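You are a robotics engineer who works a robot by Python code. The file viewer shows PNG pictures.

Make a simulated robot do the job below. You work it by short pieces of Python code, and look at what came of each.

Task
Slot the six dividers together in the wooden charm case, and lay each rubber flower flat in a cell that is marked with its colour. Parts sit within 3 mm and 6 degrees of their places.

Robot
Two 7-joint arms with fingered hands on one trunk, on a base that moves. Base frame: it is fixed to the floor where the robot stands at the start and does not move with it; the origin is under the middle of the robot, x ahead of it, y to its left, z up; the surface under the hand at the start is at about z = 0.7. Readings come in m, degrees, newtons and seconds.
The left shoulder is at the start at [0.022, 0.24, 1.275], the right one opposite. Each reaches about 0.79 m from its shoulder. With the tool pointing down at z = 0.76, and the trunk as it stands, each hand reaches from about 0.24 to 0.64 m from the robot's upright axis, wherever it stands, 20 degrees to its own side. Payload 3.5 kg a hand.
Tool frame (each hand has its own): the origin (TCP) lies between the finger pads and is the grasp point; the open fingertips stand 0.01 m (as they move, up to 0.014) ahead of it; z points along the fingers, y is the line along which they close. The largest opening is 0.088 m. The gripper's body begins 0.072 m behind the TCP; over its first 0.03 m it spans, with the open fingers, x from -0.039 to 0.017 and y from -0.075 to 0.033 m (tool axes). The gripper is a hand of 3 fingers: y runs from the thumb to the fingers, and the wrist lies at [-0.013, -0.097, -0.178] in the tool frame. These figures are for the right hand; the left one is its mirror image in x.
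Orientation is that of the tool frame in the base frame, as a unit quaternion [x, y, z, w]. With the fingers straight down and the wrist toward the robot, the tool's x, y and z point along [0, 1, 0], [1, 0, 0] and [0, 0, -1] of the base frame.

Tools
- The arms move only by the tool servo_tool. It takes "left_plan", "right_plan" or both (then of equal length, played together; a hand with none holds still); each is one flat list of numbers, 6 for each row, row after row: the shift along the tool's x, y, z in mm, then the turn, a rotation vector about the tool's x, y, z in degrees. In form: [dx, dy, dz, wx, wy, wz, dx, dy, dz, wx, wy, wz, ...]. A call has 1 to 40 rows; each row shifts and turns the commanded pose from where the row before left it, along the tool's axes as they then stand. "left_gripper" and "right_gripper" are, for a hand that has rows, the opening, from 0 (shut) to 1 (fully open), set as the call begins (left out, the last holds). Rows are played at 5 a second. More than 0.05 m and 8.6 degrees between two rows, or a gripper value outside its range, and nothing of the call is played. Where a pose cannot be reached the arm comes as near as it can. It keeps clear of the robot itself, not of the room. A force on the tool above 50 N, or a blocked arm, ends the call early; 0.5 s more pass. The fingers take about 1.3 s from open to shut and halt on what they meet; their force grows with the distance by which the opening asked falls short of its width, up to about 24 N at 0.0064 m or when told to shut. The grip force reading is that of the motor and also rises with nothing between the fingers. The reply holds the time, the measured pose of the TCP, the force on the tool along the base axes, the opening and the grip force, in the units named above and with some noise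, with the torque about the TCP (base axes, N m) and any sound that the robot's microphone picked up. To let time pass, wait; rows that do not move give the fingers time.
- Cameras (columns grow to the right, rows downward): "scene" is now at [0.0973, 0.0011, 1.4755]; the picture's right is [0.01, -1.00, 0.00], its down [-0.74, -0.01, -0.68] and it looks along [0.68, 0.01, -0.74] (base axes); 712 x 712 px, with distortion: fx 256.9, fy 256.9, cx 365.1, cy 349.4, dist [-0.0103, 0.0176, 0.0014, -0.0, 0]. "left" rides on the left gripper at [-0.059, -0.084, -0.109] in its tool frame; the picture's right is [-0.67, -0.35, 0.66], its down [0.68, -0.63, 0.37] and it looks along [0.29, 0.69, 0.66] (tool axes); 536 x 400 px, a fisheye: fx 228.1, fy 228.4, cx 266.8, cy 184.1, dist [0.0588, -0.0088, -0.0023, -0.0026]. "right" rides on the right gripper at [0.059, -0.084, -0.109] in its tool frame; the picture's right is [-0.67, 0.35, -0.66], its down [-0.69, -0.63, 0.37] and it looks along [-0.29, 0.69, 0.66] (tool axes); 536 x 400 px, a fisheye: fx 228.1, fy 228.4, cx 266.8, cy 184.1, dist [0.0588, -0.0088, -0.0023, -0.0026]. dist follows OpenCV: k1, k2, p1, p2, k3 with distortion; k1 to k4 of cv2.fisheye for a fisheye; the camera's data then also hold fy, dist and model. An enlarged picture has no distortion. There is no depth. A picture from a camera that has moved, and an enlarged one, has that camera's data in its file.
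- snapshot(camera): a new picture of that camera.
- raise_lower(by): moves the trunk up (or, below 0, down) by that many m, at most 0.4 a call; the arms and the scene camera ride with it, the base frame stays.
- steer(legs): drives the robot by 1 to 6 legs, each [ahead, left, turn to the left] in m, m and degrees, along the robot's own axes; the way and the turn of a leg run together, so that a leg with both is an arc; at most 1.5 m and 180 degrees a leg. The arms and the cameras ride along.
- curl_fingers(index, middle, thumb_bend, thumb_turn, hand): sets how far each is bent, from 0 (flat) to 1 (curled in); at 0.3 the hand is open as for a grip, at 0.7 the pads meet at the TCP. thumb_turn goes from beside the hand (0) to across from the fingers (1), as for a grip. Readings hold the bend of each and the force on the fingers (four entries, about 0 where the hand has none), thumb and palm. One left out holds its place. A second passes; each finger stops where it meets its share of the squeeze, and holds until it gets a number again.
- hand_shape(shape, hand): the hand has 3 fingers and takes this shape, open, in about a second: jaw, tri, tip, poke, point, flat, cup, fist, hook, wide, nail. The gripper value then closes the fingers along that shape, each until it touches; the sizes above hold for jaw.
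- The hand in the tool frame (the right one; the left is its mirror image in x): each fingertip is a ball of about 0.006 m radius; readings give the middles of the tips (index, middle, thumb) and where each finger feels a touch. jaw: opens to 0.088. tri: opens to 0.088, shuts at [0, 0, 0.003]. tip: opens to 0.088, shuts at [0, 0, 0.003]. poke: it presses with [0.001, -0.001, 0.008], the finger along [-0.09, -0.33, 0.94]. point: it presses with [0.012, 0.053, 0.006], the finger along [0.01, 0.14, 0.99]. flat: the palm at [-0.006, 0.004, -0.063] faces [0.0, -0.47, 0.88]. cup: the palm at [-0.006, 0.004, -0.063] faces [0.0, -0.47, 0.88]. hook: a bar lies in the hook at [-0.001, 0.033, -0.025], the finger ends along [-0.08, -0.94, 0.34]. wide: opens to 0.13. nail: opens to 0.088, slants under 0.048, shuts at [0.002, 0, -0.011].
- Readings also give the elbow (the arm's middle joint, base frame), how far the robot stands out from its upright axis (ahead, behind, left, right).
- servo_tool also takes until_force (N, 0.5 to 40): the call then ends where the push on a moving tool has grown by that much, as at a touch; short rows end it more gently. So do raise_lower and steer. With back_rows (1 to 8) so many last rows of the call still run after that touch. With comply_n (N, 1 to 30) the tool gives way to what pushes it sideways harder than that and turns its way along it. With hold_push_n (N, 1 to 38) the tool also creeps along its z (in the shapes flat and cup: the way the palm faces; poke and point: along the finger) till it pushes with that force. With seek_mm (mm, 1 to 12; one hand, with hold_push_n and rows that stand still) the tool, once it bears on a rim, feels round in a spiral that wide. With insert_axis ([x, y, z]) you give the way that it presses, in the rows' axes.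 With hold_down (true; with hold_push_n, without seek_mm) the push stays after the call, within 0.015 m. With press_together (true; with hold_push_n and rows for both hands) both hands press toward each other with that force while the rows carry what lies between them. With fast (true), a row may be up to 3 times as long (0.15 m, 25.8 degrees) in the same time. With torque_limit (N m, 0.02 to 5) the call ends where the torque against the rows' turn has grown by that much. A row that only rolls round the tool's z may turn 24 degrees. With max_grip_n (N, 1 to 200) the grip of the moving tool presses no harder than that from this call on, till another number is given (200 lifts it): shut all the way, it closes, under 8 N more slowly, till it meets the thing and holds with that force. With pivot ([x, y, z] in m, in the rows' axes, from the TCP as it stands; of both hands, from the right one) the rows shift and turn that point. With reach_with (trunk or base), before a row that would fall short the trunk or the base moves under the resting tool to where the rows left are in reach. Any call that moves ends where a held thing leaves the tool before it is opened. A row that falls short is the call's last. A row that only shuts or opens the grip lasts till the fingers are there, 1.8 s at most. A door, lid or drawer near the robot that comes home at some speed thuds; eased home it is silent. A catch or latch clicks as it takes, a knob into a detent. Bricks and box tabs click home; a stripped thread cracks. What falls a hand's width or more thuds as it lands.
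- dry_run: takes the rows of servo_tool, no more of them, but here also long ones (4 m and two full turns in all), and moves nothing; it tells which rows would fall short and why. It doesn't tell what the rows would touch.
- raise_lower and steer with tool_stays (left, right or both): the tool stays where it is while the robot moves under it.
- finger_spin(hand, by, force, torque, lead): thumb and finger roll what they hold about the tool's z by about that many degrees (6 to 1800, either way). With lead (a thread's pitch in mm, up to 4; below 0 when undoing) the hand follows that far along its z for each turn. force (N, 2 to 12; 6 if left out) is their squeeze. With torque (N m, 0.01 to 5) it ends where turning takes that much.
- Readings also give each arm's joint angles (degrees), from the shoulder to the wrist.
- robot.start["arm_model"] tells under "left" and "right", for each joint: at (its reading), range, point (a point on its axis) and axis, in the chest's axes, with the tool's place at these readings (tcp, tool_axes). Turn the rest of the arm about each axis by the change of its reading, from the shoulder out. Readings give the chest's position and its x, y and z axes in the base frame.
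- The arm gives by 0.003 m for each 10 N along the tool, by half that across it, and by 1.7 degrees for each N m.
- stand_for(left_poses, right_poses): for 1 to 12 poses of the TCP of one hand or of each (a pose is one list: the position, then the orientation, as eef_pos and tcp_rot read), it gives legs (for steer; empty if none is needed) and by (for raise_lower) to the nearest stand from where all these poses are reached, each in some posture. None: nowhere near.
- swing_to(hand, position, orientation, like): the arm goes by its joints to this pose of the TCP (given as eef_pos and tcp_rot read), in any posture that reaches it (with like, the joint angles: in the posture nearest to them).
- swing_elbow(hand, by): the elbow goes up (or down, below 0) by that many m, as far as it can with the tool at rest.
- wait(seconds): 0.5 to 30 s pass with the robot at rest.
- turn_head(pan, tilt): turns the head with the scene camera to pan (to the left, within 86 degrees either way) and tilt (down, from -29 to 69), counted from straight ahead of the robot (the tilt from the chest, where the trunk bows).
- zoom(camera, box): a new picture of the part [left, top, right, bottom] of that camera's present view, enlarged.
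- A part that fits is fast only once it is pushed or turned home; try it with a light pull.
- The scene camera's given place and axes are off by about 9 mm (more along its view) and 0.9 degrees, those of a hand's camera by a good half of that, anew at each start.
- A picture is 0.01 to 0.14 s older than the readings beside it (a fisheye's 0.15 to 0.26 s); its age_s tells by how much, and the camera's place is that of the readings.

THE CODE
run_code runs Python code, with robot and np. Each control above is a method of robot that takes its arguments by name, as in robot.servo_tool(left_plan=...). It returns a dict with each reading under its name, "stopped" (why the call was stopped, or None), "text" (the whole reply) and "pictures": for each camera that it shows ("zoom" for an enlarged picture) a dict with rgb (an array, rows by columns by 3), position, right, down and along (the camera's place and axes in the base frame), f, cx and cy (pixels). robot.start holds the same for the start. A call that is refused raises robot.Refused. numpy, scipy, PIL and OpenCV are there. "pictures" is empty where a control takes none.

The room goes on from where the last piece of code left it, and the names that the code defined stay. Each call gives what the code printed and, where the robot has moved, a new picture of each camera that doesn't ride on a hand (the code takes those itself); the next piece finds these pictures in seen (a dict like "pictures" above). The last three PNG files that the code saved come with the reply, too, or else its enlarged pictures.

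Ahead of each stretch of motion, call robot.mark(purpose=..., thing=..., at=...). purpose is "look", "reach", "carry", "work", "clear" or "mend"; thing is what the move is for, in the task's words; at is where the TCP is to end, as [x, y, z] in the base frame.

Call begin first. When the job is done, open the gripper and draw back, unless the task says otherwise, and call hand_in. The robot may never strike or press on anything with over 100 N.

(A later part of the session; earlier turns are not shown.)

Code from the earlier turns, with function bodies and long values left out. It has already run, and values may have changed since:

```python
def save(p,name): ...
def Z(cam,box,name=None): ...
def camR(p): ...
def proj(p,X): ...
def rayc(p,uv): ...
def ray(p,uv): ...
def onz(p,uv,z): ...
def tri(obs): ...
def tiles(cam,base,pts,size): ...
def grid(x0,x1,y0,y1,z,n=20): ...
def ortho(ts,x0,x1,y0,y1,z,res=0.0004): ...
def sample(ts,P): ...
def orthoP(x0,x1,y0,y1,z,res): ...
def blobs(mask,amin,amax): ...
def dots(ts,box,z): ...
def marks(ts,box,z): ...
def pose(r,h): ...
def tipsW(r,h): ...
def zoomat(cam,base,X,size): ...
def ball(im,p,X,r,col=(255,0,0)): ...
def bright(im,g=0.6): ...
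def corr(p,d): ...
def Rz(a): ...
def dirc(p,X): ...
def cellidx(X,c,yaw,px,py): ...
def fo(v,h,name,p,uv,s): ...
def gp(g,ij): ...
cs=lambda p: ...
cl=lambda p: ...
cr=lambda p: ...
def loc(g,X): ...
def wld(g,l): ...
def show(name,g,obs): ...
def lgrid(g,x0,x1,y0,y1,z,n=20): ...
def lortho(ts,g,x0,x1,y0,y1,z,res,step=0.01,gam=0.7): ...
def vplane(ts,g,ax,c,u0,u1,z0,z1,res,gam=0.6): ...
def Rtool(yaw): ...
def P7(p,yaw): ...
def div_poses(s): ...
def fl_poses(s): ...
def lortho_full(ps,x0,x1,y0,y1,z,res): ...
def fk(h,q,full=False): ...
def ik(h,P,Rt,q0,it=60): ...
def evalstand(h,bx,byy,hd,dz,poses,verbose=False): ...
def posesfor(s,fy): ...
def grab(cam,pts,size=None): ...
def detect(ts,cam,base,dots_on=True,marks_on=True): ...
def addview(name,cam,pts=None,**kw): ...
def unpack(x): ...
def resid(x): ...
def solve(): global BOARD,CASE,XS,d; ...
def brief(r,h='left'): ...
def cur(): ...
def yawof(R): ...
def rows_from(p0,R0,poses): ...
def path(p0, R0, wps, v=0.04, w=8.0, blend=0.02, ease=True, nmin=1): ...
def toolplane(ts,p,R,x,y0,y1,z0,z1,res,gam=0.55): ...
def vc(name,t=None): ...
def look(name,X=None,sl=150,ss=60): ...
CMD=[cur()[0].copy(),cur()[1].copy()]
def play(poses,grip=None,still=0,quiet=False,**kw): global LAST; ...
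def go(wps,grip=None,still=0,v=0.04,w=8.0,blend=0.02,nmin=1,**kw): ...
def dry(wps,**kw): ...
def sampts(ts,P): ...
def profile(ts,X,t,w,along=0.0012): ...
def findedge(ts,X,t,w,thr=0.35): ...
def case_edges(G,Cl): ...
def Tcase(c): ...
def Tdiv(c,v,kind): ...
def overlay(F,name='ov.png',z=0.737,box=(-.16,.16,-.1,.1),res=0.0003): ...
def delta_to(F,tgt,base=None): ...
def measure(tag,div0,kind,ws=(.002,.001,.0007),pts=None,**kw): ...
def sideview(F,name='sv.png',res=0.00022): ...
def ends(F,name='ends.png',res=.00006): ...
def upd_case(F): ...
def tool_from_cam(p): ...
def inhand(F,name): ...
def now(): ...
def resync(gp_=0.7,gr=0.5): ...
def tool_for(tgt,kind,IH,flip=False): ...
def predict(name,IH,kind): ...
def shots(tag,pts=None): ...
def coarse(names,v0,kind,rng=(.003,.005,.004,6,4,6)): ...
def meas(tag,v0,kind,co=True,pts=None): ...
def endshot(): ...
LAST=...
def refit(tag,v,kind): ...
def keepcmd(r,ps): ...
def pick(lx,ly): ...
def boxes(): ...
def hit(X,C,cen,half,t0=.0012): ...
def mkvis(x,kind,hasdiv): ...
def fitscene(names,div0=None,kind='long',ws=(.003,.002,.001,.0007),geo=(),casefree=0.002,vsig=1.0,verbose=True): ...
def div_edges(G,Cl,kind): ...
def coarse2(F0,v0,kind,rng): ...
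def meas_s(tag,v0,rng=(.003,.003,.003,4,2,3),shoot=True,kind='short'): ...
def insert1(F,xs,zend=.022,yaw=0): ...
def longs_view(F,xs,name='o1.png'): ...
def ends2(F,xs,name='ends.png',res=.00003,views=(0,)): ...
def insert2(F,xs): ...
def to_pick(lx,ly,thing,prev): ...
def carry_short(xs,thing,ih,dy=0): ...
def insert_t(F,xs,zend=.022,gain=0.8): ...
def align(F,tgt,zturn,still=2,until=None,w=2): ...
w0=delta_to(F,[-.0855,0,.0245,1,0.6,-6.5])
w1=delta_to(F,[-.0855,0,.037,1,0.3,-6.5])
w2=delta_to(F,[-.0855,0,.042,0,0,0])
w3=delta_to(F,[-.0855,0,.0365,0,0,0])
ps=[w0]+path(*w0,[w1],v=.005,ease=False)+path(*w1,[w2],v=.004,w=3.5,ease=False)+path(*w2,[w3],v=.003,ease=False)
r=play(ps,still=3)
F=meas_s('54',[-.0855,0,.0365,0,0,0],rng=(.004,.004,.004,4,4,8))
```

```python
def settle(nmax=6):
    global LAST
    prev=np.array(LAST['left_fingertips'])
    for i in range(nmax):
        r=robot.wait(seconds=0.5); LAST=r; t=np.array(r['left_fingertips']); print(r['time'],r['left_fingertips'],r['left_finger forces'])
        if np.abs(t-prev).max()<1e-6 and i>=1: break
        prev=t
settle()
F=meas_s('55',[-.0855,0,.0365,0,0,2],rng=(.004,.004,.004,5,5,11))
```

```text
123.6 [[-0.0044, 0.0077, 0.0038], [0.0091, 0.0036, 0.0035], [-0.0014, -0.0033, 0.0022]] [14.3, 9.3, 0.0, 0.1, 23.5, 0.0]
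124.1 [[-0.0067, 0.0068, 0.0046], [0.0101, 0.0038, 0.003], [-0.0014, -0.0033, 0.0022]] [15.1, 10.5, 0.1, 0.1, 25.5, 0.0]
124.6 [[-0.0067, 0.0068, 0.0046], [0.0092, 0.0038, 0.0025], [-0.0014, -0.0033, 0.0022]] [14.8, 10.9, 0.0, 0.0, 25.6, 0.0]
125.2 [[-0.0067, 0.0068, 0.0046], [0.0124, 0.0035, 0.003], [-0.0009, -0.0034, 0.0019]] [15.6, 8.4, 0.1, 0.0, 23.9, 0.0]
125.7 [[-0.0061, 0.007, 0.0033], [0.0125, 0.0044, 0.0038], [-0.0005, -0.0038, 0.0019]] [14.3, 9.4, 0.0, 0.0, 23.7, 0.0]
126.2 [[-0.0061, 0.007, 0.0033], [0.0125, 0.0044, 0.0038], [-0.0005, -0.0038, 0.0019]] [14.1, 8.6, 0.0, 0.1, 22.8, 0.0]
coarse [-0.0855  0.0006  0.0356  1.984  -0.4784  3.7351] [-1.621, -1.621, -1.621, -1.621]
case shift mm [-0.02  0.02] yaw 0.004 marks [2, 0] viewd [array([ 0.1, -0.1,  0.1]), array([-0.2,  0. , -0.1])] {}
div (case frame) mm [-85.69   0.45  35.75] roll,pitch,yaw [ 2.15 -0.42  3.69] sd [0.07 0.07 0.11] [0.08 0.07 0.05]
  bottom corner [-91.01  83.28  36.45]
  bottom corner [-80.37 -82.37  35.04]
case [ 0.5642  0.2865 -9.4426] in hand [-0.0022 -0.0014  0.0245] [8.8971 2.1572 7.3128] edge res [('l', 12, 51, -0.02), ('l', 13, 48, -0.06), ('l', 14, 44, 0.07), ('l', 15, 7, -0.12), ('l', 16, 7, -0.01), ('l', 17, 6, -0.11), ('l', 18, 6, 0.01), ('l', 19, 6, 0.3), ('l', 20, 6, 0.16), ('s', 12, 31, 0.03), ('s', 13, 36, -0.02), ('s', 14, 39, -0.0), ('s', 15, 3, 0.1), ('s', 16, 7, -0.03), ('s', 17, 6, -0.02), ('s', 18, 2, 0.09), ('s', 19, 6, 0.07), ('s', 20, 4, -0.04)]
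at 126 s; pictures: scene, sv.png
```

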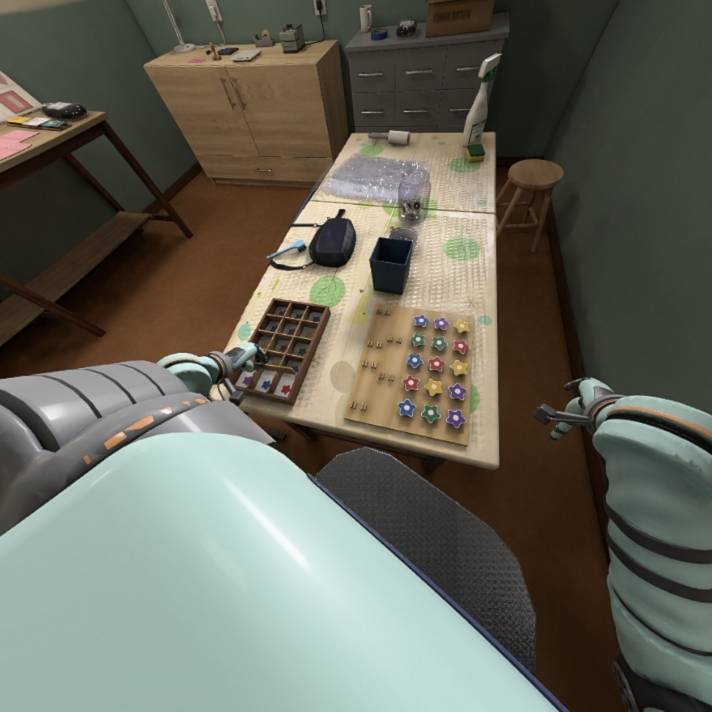

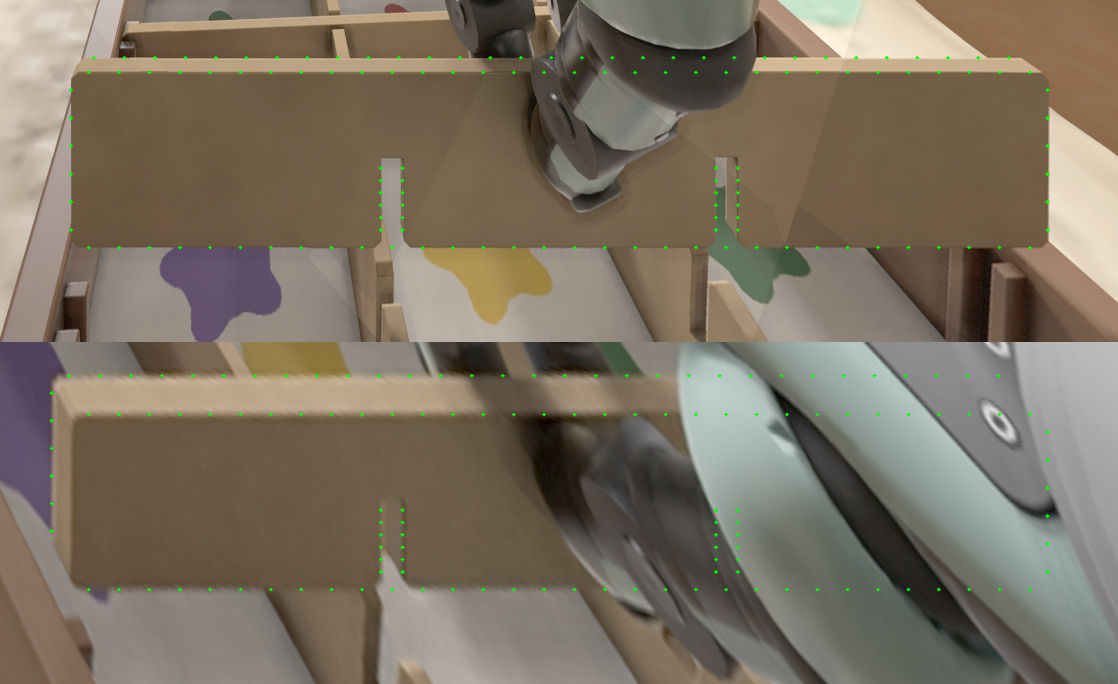

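```python
robot.mark(purpose='carry',thing='fourth short divider',at=list(map(float,CMD[0]-[0,0,.036])))
tgt=[-.0855,0,.032,0,0,0]
r=align(F,tgt,.036); F=meas_s('56',tgt,rng=(.003,.003,.003,3,3,7))
```

```text
t 128.0 stopped None pos [0.477  0.3034 0.7622] yaw -17.04 tilt [ 0.35 -9.16] F [-0.8, -0.1, -0.4] T [-0.04, 0.01, 0.03] w 0.0003 g 23.3 ff [14.3, 9.7, 0.0, 0.0, 24.0, 0.1]
   err mm [-0.8  1.2  0.5] rot [0.46 0.15 0.17]
[[-0.0031, 0.0057, 0.0029], [0.0094, 0.0032, 0.0029], [-0.0009, -0.0041, 0.0015]]
coarse [-0.0852  0.0007  0.0326 -2.7114 -2.1369  5.884 ] [-1.595, -1.595, -1.595, -1.595]
case shift mm [-0.04  0.01] yaw -0.007 marks [2, 0] viewd [array([ 0.2, -0.2,  0.1]), array([-0.3, -0. , -0.1])] {}
div (case frame) mm [-85.     0.65  32.51] roll,pitch,yaw [-2.26 -1.76  5.45] sd [0.07 0.07 0.11] [0.08 0.07 0.05]
  bottom corner [-92.93  83.24  34.9 ]
  bottom corner [-77.06 -81.93  30.12]
case [ 0.5647  0.286  -9.5162] in hand [-0.0018 -0.0012  0.0245] [ 6.7873 -0.095  12.7003] edge res [('l', 12, 52, -0.03), ('l', 13, 46, -0.03), ('l', 14, 46, 0.1), ('l', 15, 7, -0.17), ('l', 16, 7, 0.03), ('l', 17, 6, -0.09), ('l', 18, 6, 0.05), ('l', 20, 6, 0.11), ('s', 12, 32, 0.04), ('s', 13, 39, -0.04), ('s', 14, 38, -0.01), ('s', 15, 1, -0.17), ('s', 16, 7, 0.03), ('s', 17, 6, -0.04), ('s', 18, 1, 0.14), ('s', 19, 6, 0.06), ('s', 20, 2, 0.01)]
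at 128 s; pictures: scene, sv.png
```

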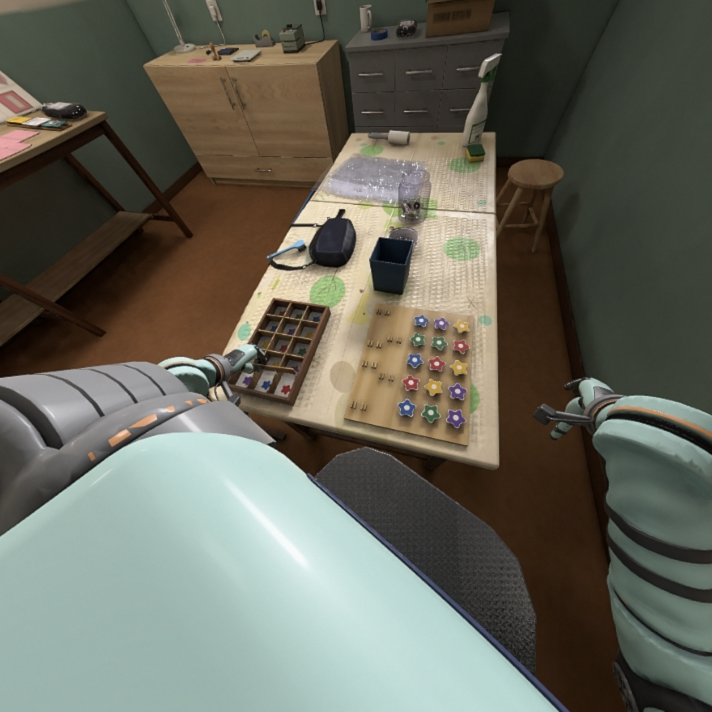

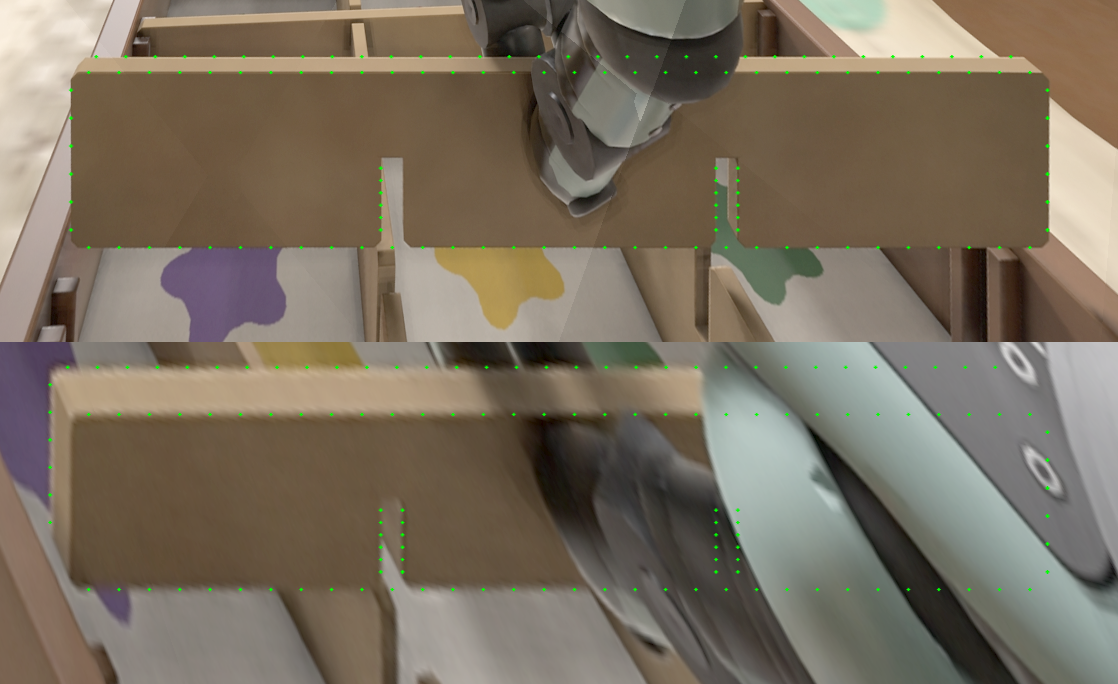

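```python
upd_case(F)
robot.mark(purpose='mend',thing='fourth short divider',at=list(map(float,CMD[0]+[0,0,.005])))
w1=delta_to(F,[-.0855,0,.038,-2,-1,3.5]); w2=delta_to(F,[-.0855,0,.0405,-2,0,1]); w3=delta_to(F,[-.0855,0,.038,-2,0,1])
r=play([w1,w2,w3],still=3,grip=0.0,max_grip_n=8); print(r['left_fingertips'])
settle()
F=meas_s('57',[-.0855,0,.038,-3,0,0],rng=(.004,.004,.004,6,5,11))
```

```text
t 129.6 stopped None pos [0.4789 0.3035 0.7683] yaw -21.17 tilt [-2.18 -8.59] F [0.2, -0.7, -0.7] T [0.0, 0.0, 0.0] w 0.0003 g 7.9 ff [4.2, 3.8, 0.1, 0.0, 8.0, 0.0]
   err mm [1.4 1.  1.1] rot [0.22 0.11 0.22]
[[-0.0052, 0.0057, 0.0033], [0.0095, 0.0046, 0.004], [-0.0007, -0.0053, 0.0032]]
130.1 [[-0.0052, 0.0057, 0.0033], [0.0087, 0.0053, 0.004], [-0.0007, -0.0053, 0.0032]] [4.2, 3.9, 0.0, 0.0, 8.1, 0.0]
130.6 [[-0.0052, 0.0057, 0.0033], [0.0087, 0.0053, 0.004], [-0.0007, -0.0053, 0.0032]] [4.2, 3.9, 0.0, 0.0, 8.1, 0.0]
coarse [-0.0854 -0.0002  0.0375 -4.5847  1.6776 -6.8033] [-1.533, -1.533, -1.533, -1.533]
case shift mm [-0.03 -0.07] yaw 0.008 marks [0, 0] viewd [array([-0.2, -0. ,  0.1]), array([ 0.1,  0.2, -0. ])] {}
div (case frame) mm [-84.95   0.03  37.38] roll,pitch,yaw [-4.78  2.13 -7.15] sd [0.07 0.09 0.11] [0.07 0.09 0.05]
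  bottom corner [-74.5   82.33  34.74]
  bottom corner [-95.39 -82.26  40.02]
case [ 0.5642  0.2853 -9.5019] in hand [-0.002  -0.001   0.0248] [3.9791 2.2911 4.6028] edge res [('l', 12, 52, -0.03), ('l', 13, 46, -0.07), ('l', 14, 44, 0.11), ('l', 15, 7, -0.1), ('l', 16, 7, 0.0), ('l', 17, 6, -0.01), ('l', 18, 6, 0.17), ('l', 19, 1, 0.15), ('l', 20, 6, 0.01), ('s', 12, 42, 0.04), ('s', 13, 40, -0.04), ('s', 14, 42, 0.04), ('s', 15, 1, -0.09), ('s', 16, 7, -0.2), ('s', 17, 5, 0.02), ('s', 18, 2, -0.21), ('s', 19, 6, -0.02), ('s', 20, 6, -0.01)]
at 131 s; pictures: scene, sv.png
```

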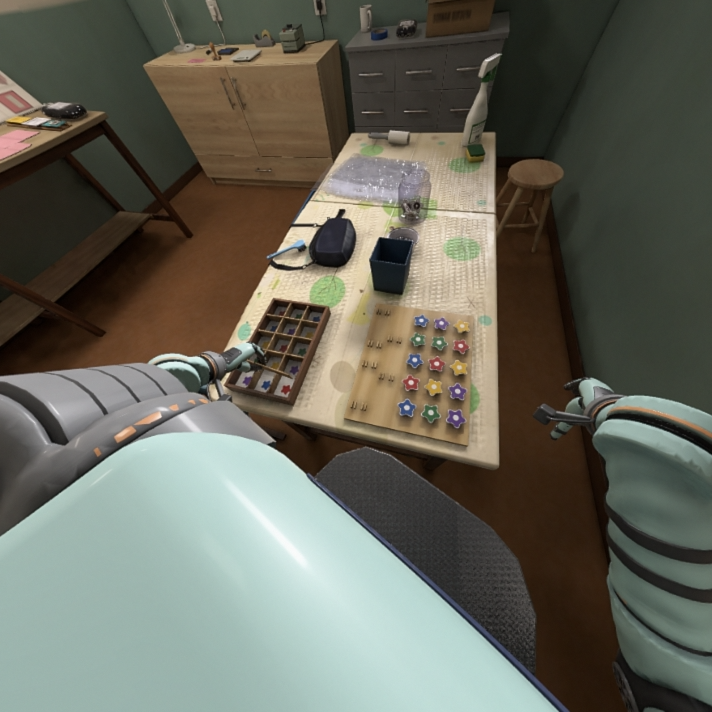

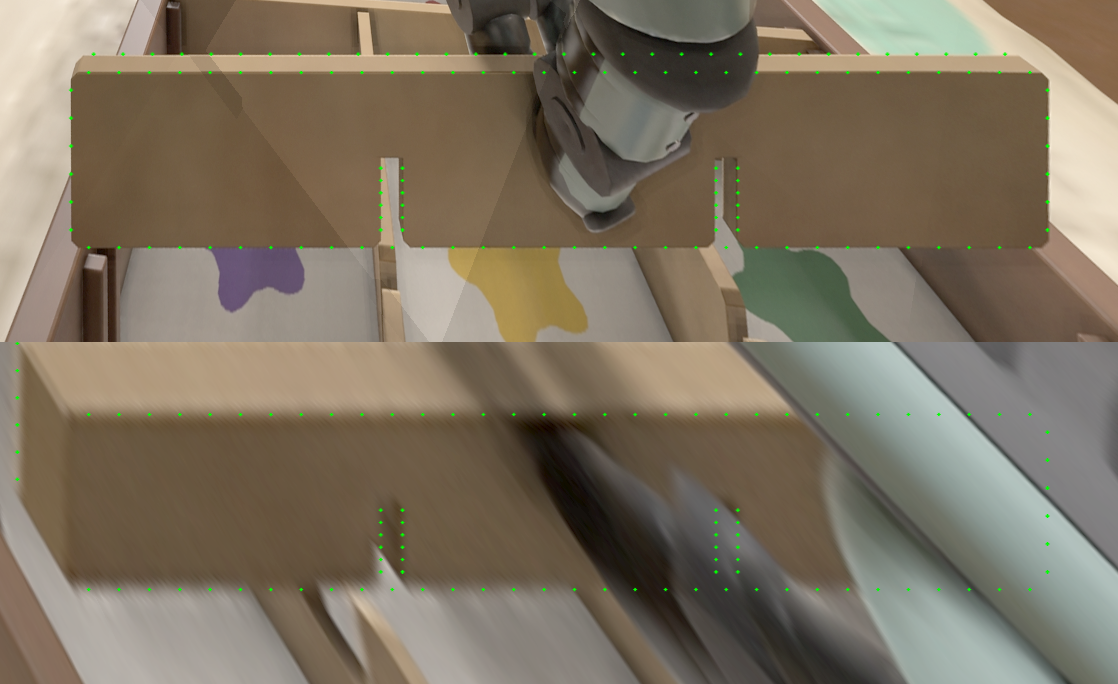

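```python
robot.mark(purpose='carry',thing='fourth short divider',at=list(map(float,CMD[0]-[0,0,.037])))
tgt=[-.0855,0,.0340,0,0,0]
r=align(F,tgt,.038,w=3); F=meas_s('58',tgt,rng=(.003,.003,.003,3,3,6))
```

```text
t 132.4 stopped None pos [0.4792 0.3015 0.7642] yaw -14.40 tilt [ 1.38 -4.59] F [0.4, -0.3, -0.1] T [0.03, 0.01, 0.0] w 0.0003 g 7.9 ff [4.2, 3.4, 0.0, 0.0, 7.6, 0.1]
   err mm [0.7 0.4 0.1] rot [ 0.12 -0.19 -0.02]
[[-0.0054, 0.0073, 0.003], [0.0084, 0.0038, 0.0042], [-0.0007, -0.0053, 0.0032]]
coarse [-0.0848 -0.0005  0.0336 -0.0744 -0.9764  1.6787] [-1.571, -1.571, -1.571, -1.571]
case shift mm [ 0.19 -0.02] yaw 0.008 marks [2, 0] viewd [array([-0.3, -0.4,  0.1]), array([-0.2,  0.6,  0.3])] {}
div (case frame) mm [-85.19  -0.73  34.03] roll,pitch,yaw [ 0.23 -1.18  1.94] sd [0.09 0.09 0.14] [0.1  0.09 0.06]
  bottom corner [-87.99  82.2   35.75]
  bottom corner [-82.39 -83.67  32.31]
case [ 0.5648  0.2861 -9.4991] in hand [-0.0023 -0.0007  0.0252] [4.6497 1.0129 6.733 ] edge res [('l', 12, 53, 0.0), ('l', 13, 49, -0.06), ('l', 14, 46, 0.05), ('l', 15, 5, 0.23), ('l', 16, 5, 0.21), ('l', 18, 6, -0.2), ('l', 19, 6, -0.04), ('l', 20, 6, -0.01), ('s', 12, 16, 0.16), ('s', 13, 38, 0.01), ('s', 14, 36, -0.0), ('s', 15, 1, -0.13), ('s', 16, 7, -0.05), ('s', 17, 6, -0.07), ('s', 18, 1, 0.21), ('s', 19, 6, 0.04), ('s', 20, 1, 0.14)]
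at 132 s; pictures: scene, sv.png
```

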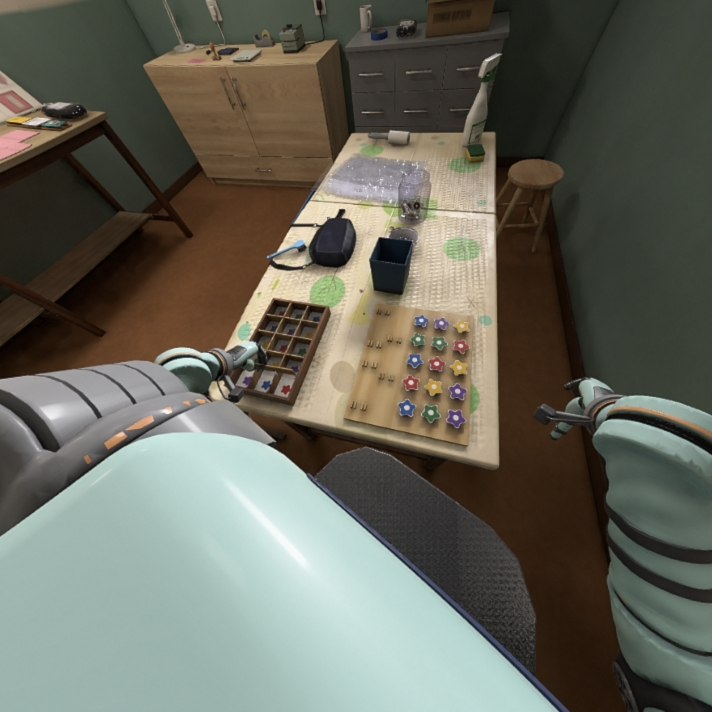

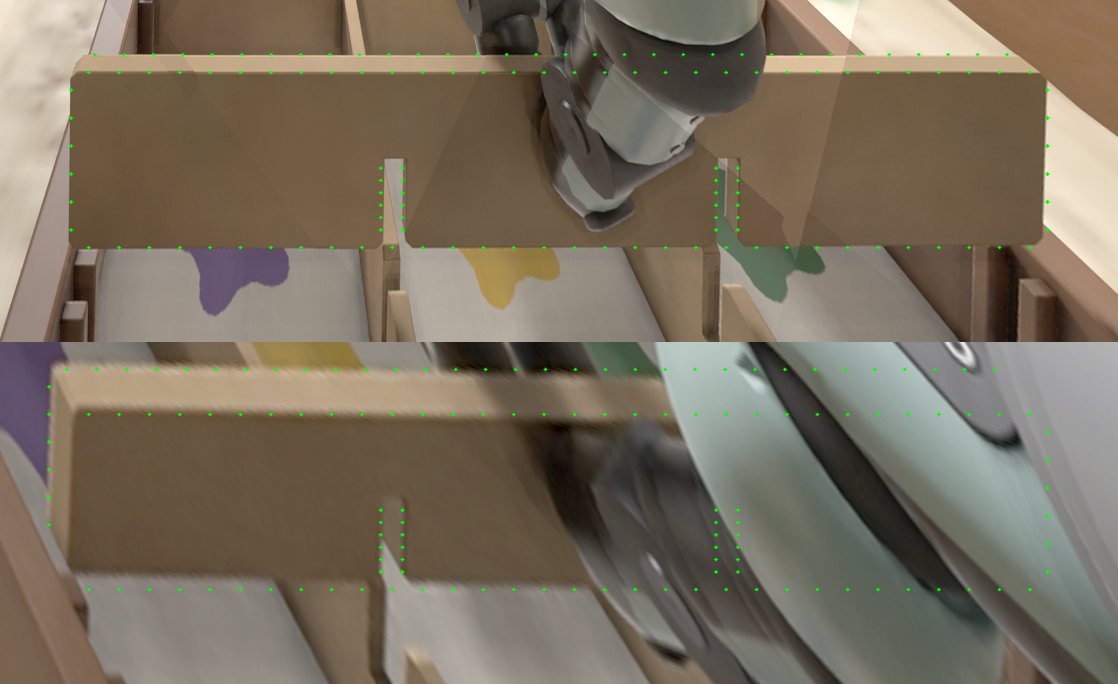

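```python
settle(4)
F=meas_s('59',[-.0855,0,.034,0,0,2],rng=(.003,.003,.003,4,4,8))
```

```text
132.9 [[-0.0054, 0.0073, 0.003], [0.0093, 0.0047, 0.0042], [-0.0004, -0.005, 0.003]] [4.0, 3.7, 0.0, 0.1, 7.6, 0.0]
133.4 [[-0.0054, 0.0073, 0.003], [0.0093, 0.0047, 0.0042], [-0.0004, -0.005, 0.003]] [4.1, 3.6, 0.1, 0.0, 7.7, 0.1]
coarse [-0.0844 -0.0006  0.0339 -1.7884 -1.0183  4.7068] [-1.619, -1.619, -1.619, -1.619]
case shift mm [ 0.01 -0.02] yaw 0.009 marks [2, 0] viewd [array([ 0. , -0.2,  0.1]), array([-0.2,  0.1, -0.1])] {}
div (case frame) mm [-84.4   -0.52  34.08] roll,pitch,yaw [-1.69 -1.    4.63] sd [0.07 0.07 0.12] [0.08 0.08 0.05]
  bottom corner [-91.11  82.2   35.42]
  bottom corner [-77.69 -83.23  32.74]
case [ 0.5647  0.2861 -9.5   ] in hand [-0.002  -0.      0.0253] [2.7626 1.0282 9.4676] edge res [('l', 12, 51, -0.03), ('l', 13, 46, -0.08), ('l', 14, 48, 0.08), ('l', 15, 7, -0.18), ('l', 16, 7, 0.03), ('l', 17, 6, -0.07), ('l', 18, 6, 0.03), ('l', 20, 6, 0.15), ('s', 12, 36, 0.02), ('s', 13, 37, -0.02), ('s', 14, 40, 0.0), ('s', 15, 3, -0.09), ('s', 16, 6, 0.01), ('s', 17, 6, -0.08), ('s', 18, 1, 0.15), ('s', 19, 6, 0.04), ('s', 20, 1, 0.09)]
at 133 s; pictures: scene, sv.png
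```

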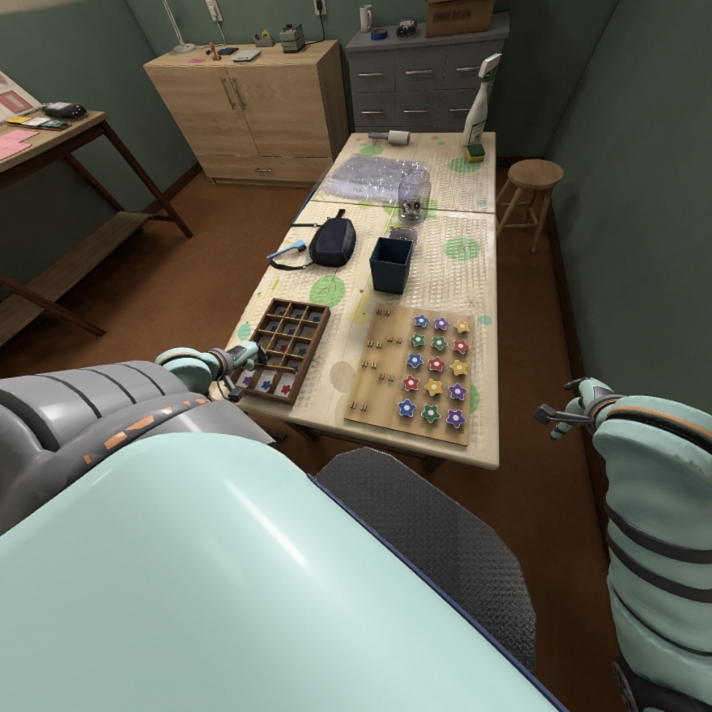

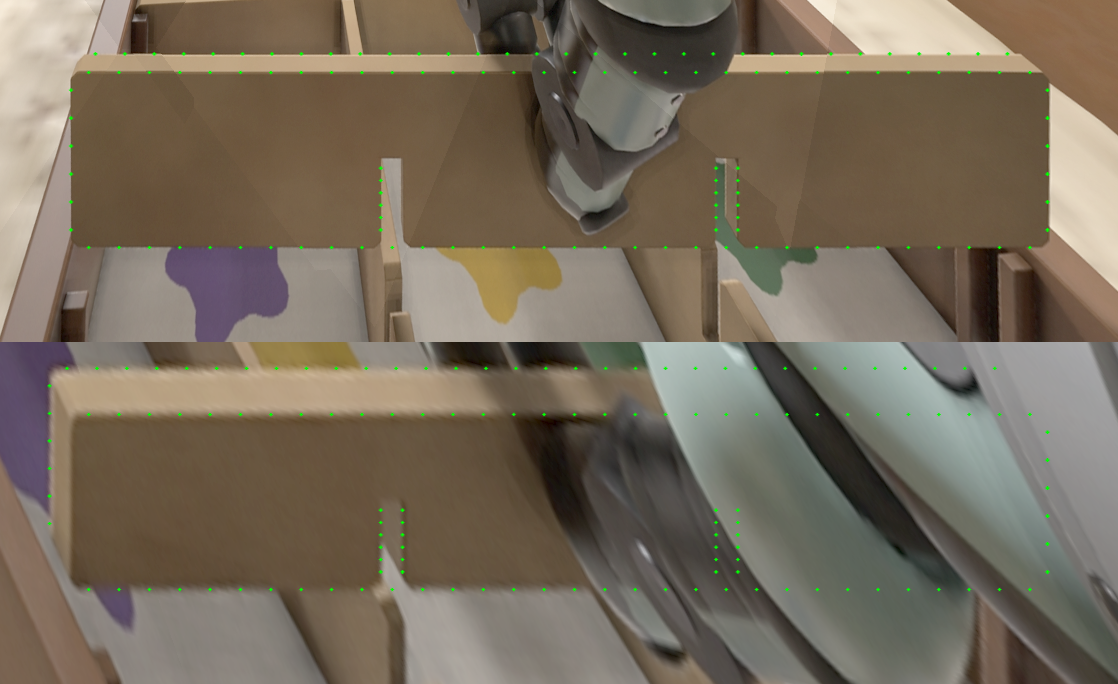

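```python
tgt=[-.0855,0,.0313,-1,0,0]
r=align(F,tgt,.0345,w=2); print(r['left_finger forces']); F=meas_s('60',tgt,rng=(.003,.003,.003,3,3,7))
```

```text
t 135.2 stopped None pos [0.479  0.3032 0.7606] yaw -18.95 tilt [ 0.35 -3.84] F [-0.1, 0.5, -0.7] T [0.01, 0.0, -0.02] w 0.0003 g 8.2 ff [4.1, 3.5, 0.0, 0.0, 7.5, 0.0]
   err mm [ 1.   0.9 -0.7] rot [ 0.23 -0.23  0.01]
[[-0.0054, 0.0073, 0.003], [0.0081, 0.0034, 0.0042], [-0.0004, -0.005, 0.003]]
[4.1, 3.5, 0.0, 0.0, 7.5, 0.0]
coarse [-0.0858  0.0006  0.0314 -1.5282 -0.2709  0.269 ] [-1.529, -1.529, -1.529, -1.529]
case shift mm [0.01 0.12] yaw -0.016 marks [2, 0] viewd [array([ 0.4, -0.2,  0. ]), array([-0.3, -0.2, -0.2])] {}
div (case frame) mm [-86.08   0.57  31.45] roll,pitch,yaw [-0.93 -0.31  0.25] sd [0.07 0.08 0.12] [0.08 0.08 0.05]
  bottom corner [-86.45  83.57  31.9 ]
  bottom corner [-85.72 -82.43  31.  ]
case [ 0.5635  0.2863 -9.4944] in hand [-0.002  -0.0002  0.0252] [2.643  0.8908 9.6075] edge res [('l', 12, 52, -0.01), ('l', 13, 45, -0.04), ('l', 14, 47, 0.09), ('l', 15, 7, -0.13), ('l', 16, 7, -0.06), ('l', 17, 6, -0.11), ('l', 18, 6, 0.07), ('l', 20, 6, 0.18), ('s', 12, 30, -0.0), ('s', 13, 39, -0.05), ('s', 14, 36, 0.01), ('s', 16, 6, 0.04), ('s', 17, 5, -0.0), ('s', 18, 1, -0.28), ('s', 19, 6, 0.16), ('s', 20, 2, 0.24)]
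at 135 s; pictures: scene, sv.png
```

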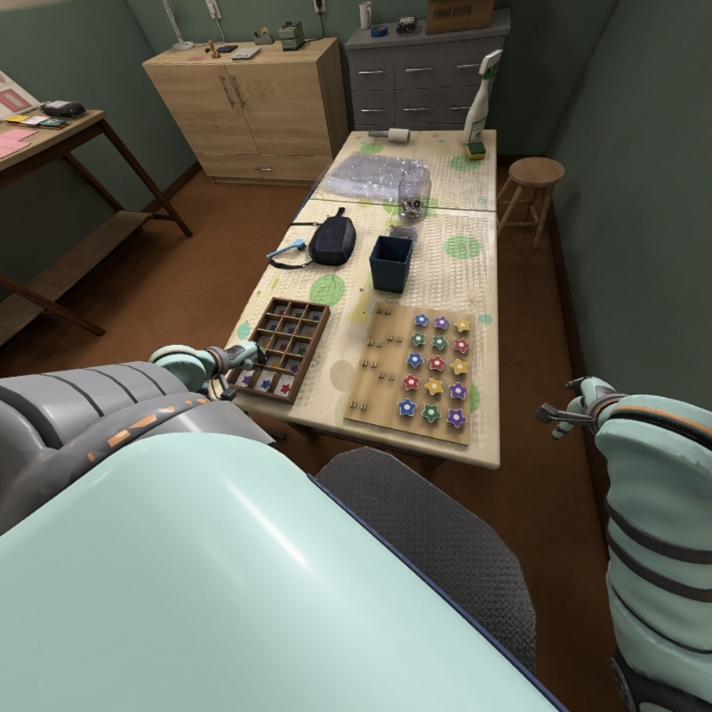

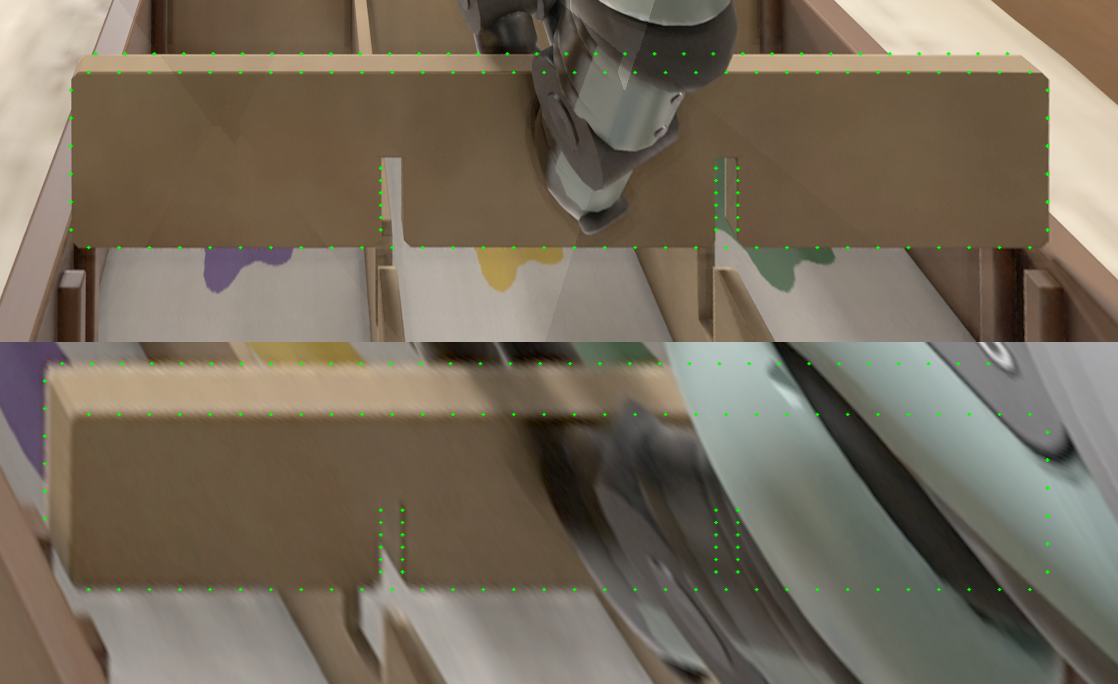

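```python
r=insert_t(F,-.0855,zend=.0235,gain=0.9); F=meas_s('61',[-.0855,0,.0255,0,0,0],rng=(.003,.002,.005,4,5,7)); ends2(F,-.0855)
```

```text
t 136.6 stopped None pos [0.4789 0.3029 0.7547] yaw -18.95 tilt [ 0.35 -3.84] F [0.9, -0.4, 0.4] T [0.05, 0.04, 0.02] w 0.0003 g 8.5 ff [4.1, 4.1, 0.0, 0.0, 8.2, 0.0]
   err mm [0.4 1.2 1.3] rot [ 0.23 -0.23  0.23]
[[-0.0054, 0.0073, 0.003], [0.0092, 0.0055, 0.0036], [-0.0002, -0.0051, 0.0022]]
coarse [-0.0851  0.0009  0.0245 -1.6862 -2.4739 -0.0765] [-1.532, -1.532, -1.532, -1.532]
case shift mm [-0.02 -0.02] yaw 0.002 marks [1, 0] viewd [array([ 0.1, -0.2,  0.1]), array([-0.2, -0. , -0.1])] {}
div (case frame) mm [-84.97   0.91  24.22] roll,pitch,yaw [-0.98 -2.49 -0.2 ] sd [0.07 0.08 0.12] [0.08 0.09 0.05]
  bottom corner [-84.71  83.83  27.82]
  bottom corner [-85.24 -82.01  20.61]
case [ 0.5641  0.2866 -9.4781] in hand [-0.0011 -0.0002  0.0251] [ 2.7906 -1.313   9.1137] edge res [('l', 12, 49, -0.01), ('l', 13, 45, -0.07), ('l', 14, 47, 0.1), ('l', 15, 7, -0.17), ('l', 16, 6, -0.0), ('l', 17, 4, -0.08), ('l', 18, 5, 0.11), ('l', 20, 5, 0.22), ('s', 12, 27, 0.04), ('s', 13, 39, -0.05), ('s', 14, 38, 0.01), ('s', 15, 1, -0.04), ('s', 16, 5, -0.01), ('s', 17, 4, 0.0), ('s', 18, 2, 0.15), ('s', 19, 3, -0.07), ('s', 20, 3, 0.13)]
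at 137 s; pictures: scene, sv.png, ends.png
```

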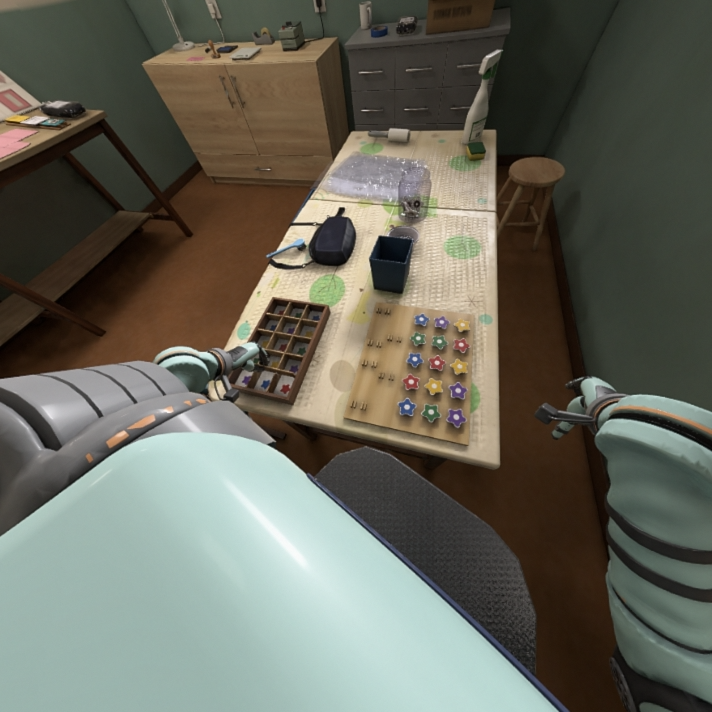

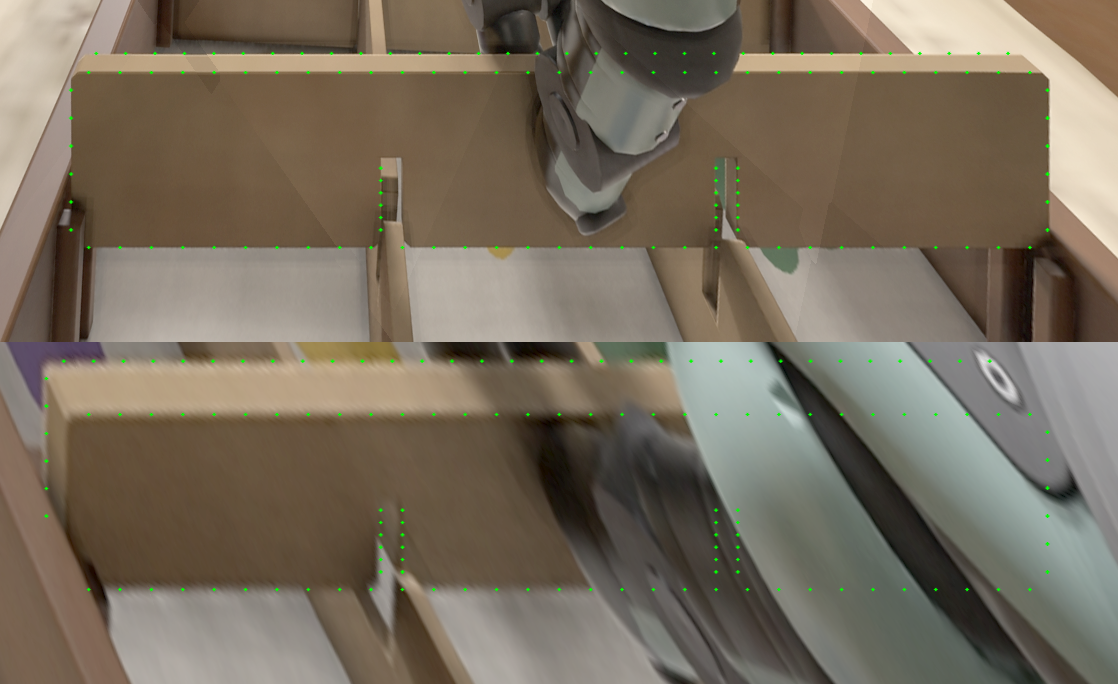

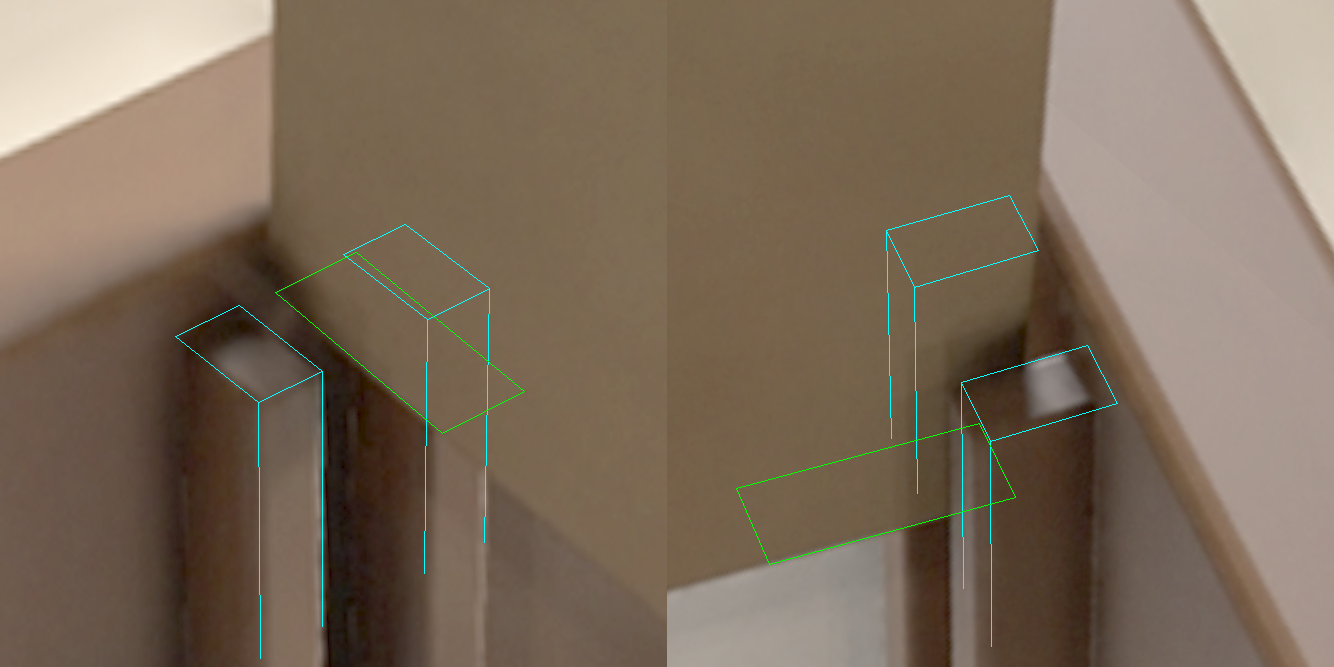

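```python
upd_case(F)
w1=delta_to(F,[-.0857,0.0004,.0245,-0.6,-2.49,0.2]); w2=delta_to(F,[-.0857,0.0002,.0232,-0.4,-1.8,0.2])
ps=[w1,w1,w2]
r=play(ps,still=2,until_force=3); keepcmd(r,ps); print(r['left_fingertips'])
F=meas_s('62',[-.0855,0,.0235,0,-1,0],rng=(.002,.002,.003,3,4,4)); ends2(F,-.0855)
```

```text
t 137.8 stopped None pos [0.4777 0.3034 0.7526] yaw -18.57 tilt [-0.43 -3.13] F [0.4, 0.5, -0.2] T [-0.01, -0.03, 0.03] w 0.0003 g 8.1 ff [4.2, 4.1, 0.0, 0.0, 8.1, 0.1]
   err mm [-0.2  2.   0.2] rot [ 0.02 -0.19  0.15]
[[-0.0054, 0.0073, 0.003], [0.0092, 0.0055, 0.0036], [-0.0002, -0.0051, 0.0022]]
coarse [-0.0858 -0.0003  0.0228 -0.8444 -0.0736  0.4739] [-1.512, -1.512, -1.512, -1.512]
case shift mm [-0.04 -0.01] yaw -0.003 marks [1, 0] viewd [array([ 0.1, -0.1,  0. ]), array([-0.2, -0.1, -0.1])] {}
div (case frame) mm [-85.6   -0.22  22.4 ] roll,pitch,yaw [-0.44  0.15  0.17] sd [0.07 0.08 0.12] [0.08 0.09 0.05]
  bottom corner [-85.85  82.78  22.18]
  bottom corner [-85.35 -83.22  22.61]
case [ 0.5645  0.286  -9.4945] in hand [-0.0016 -0.0002  0.0252] [2.7288 0.4546 9.1852] edge res [('l', 12, 47, -0.02), ('l', 13, 44, -0.06), ('l', 14, 46, 0.09), ('l', 15, 6, -0.12), ('l', 16, 6, 0.01), ('l', 17, 6, -0.08), ('l', 18, 5, 0.07), ('l', 20, 4, 0.2), ('s', 12, 29, 0.03), ('s', 13, 40, -0.03), ('s', 14, 38, -0.01), ('s', 15, 2, -0.15), ('s', 16, 4, 0.03), ('s', 17, 6, -0.02), ('s', 18, 2, -0.04), ('s', 19, 4, 0.17), ('s', 20, 2, 0.05)]
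at 138 s; pictures: scene, sv.png, ends.png
```

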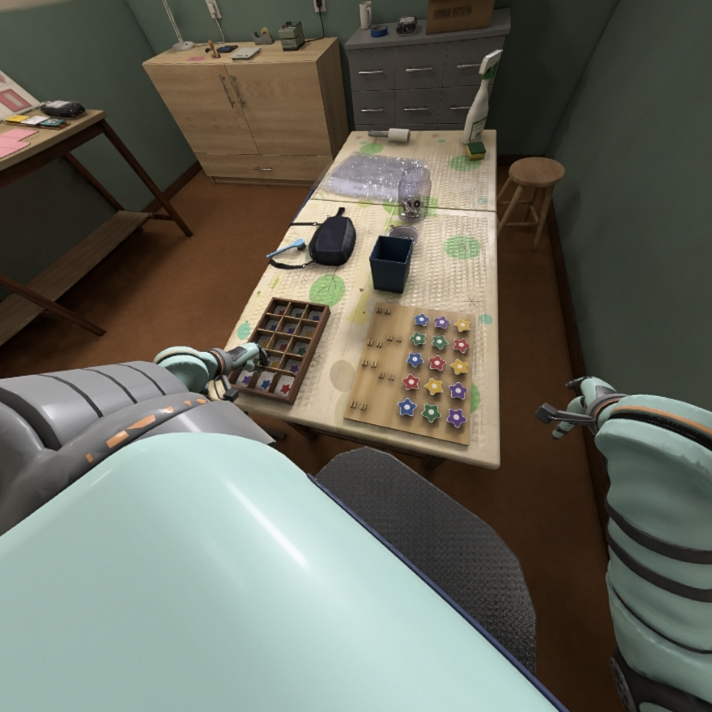

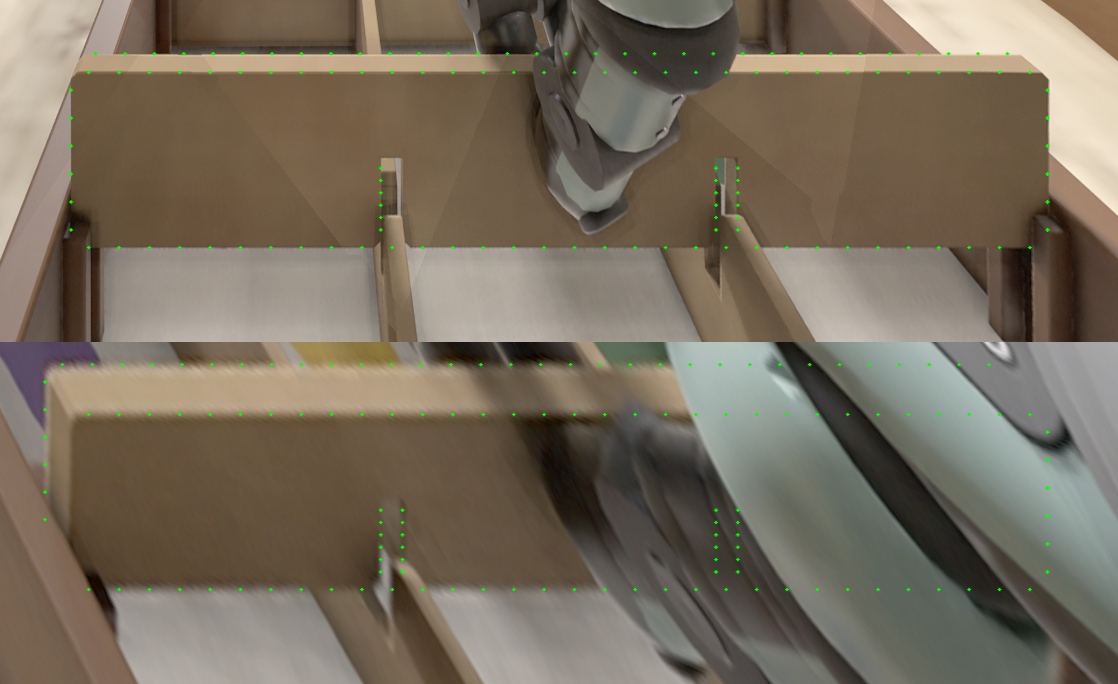

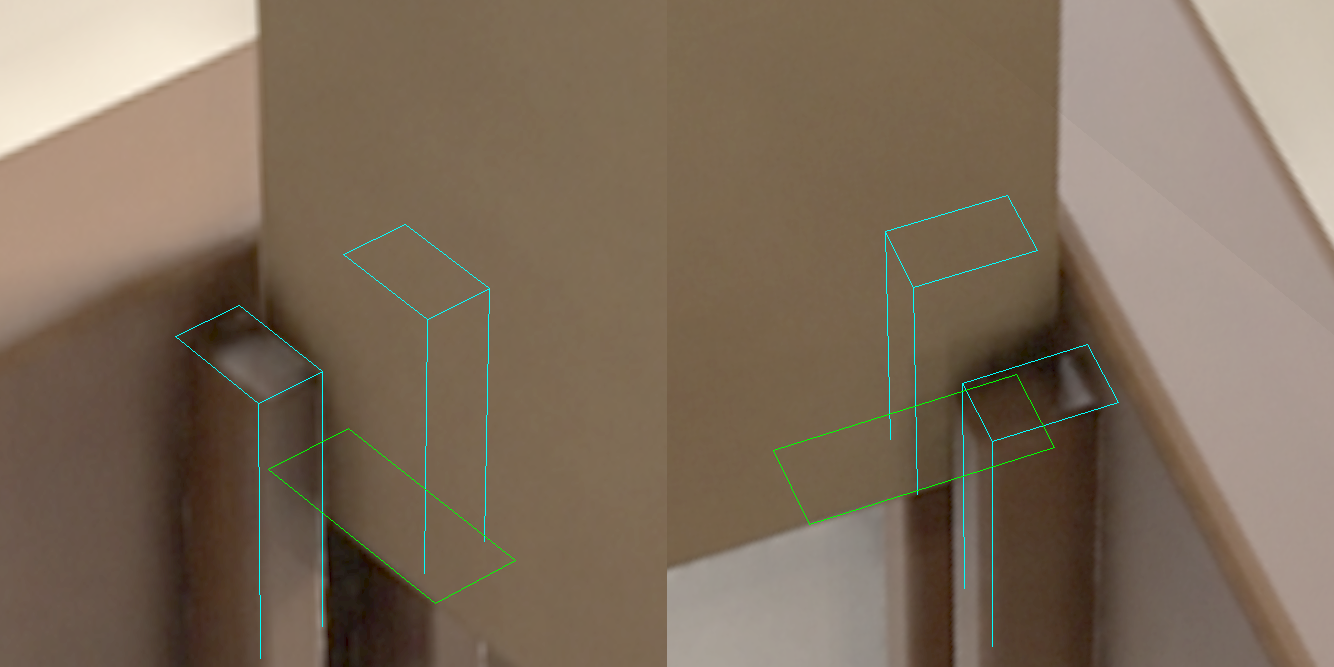

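```python
z=insert2(F,-.0855); print(z)
F=meas_s('63',[-.0855,0,z,0,0,0],rng=(.001,.001,.003,2,3,1))
```

```text
t 139.8 stopped None pos [0.4774 0.3017 0.7304] yaw -18.66 tilt [-0.17 -2.52] F [0.8, 0.7, 3.1] T [-0.01, -0.05, 0.01] w 0.0003 g 7.7 ff [4.4, 4.3, 0.0, 0.1, 8.5, 0.0]
   err mm [-0.8  0.2  1.9] rot [0.08 0.01 0.15]
[[-0.0054, 0.0073, 0.003], [0.0092, 0.0055, 0.0036], [-0.0002, -0.0051, 0.0022]]
0.00019524903206558086
coarse [-0.0846 -0.0009 -0.0008 -1.198  -0.0861  0.0186] [-1.419, -1.419, -1.419, -1.419]
case shift mm [ 0.05 -0.03] yaw 0.0 marks [2, 0] viewd [array([-0. , -0.2,  0.1]), array([-0.2,  0.1, -0.1])] {}
div (case frame) mm [-85.89  -0.99   0.15] roll,pitch,yaw [ 0.1   0.39 -0.22] sd [0.09 0.1  0.15] [0.09 0.13 0.08]
  bottom corner [-85.58  82.    -0.41]
  bottom corner [-86.21 -83.99   0.71]
case [ 0.5636  0.2864 -9.4804] in hand [-0.0023  0.0003  0.025 ] [2.4718 0.9282 8.8914] edge res [('l', 12, 38, -0.01), ('l', 13, 45, -0.08), ('l', 14, 47, 0.06), ('l', 17, 5, 0.05), ('l', 18, 6, -0.04), ('s', 12, 17, 0.02), ('s', 13, 41, -0.02), ('s', 14, 35, 0.01), ('s', 17, 5, -0.12), ('s', 18, 2, 0.23)]
at 140 s; pictures: scene, sv.png
```

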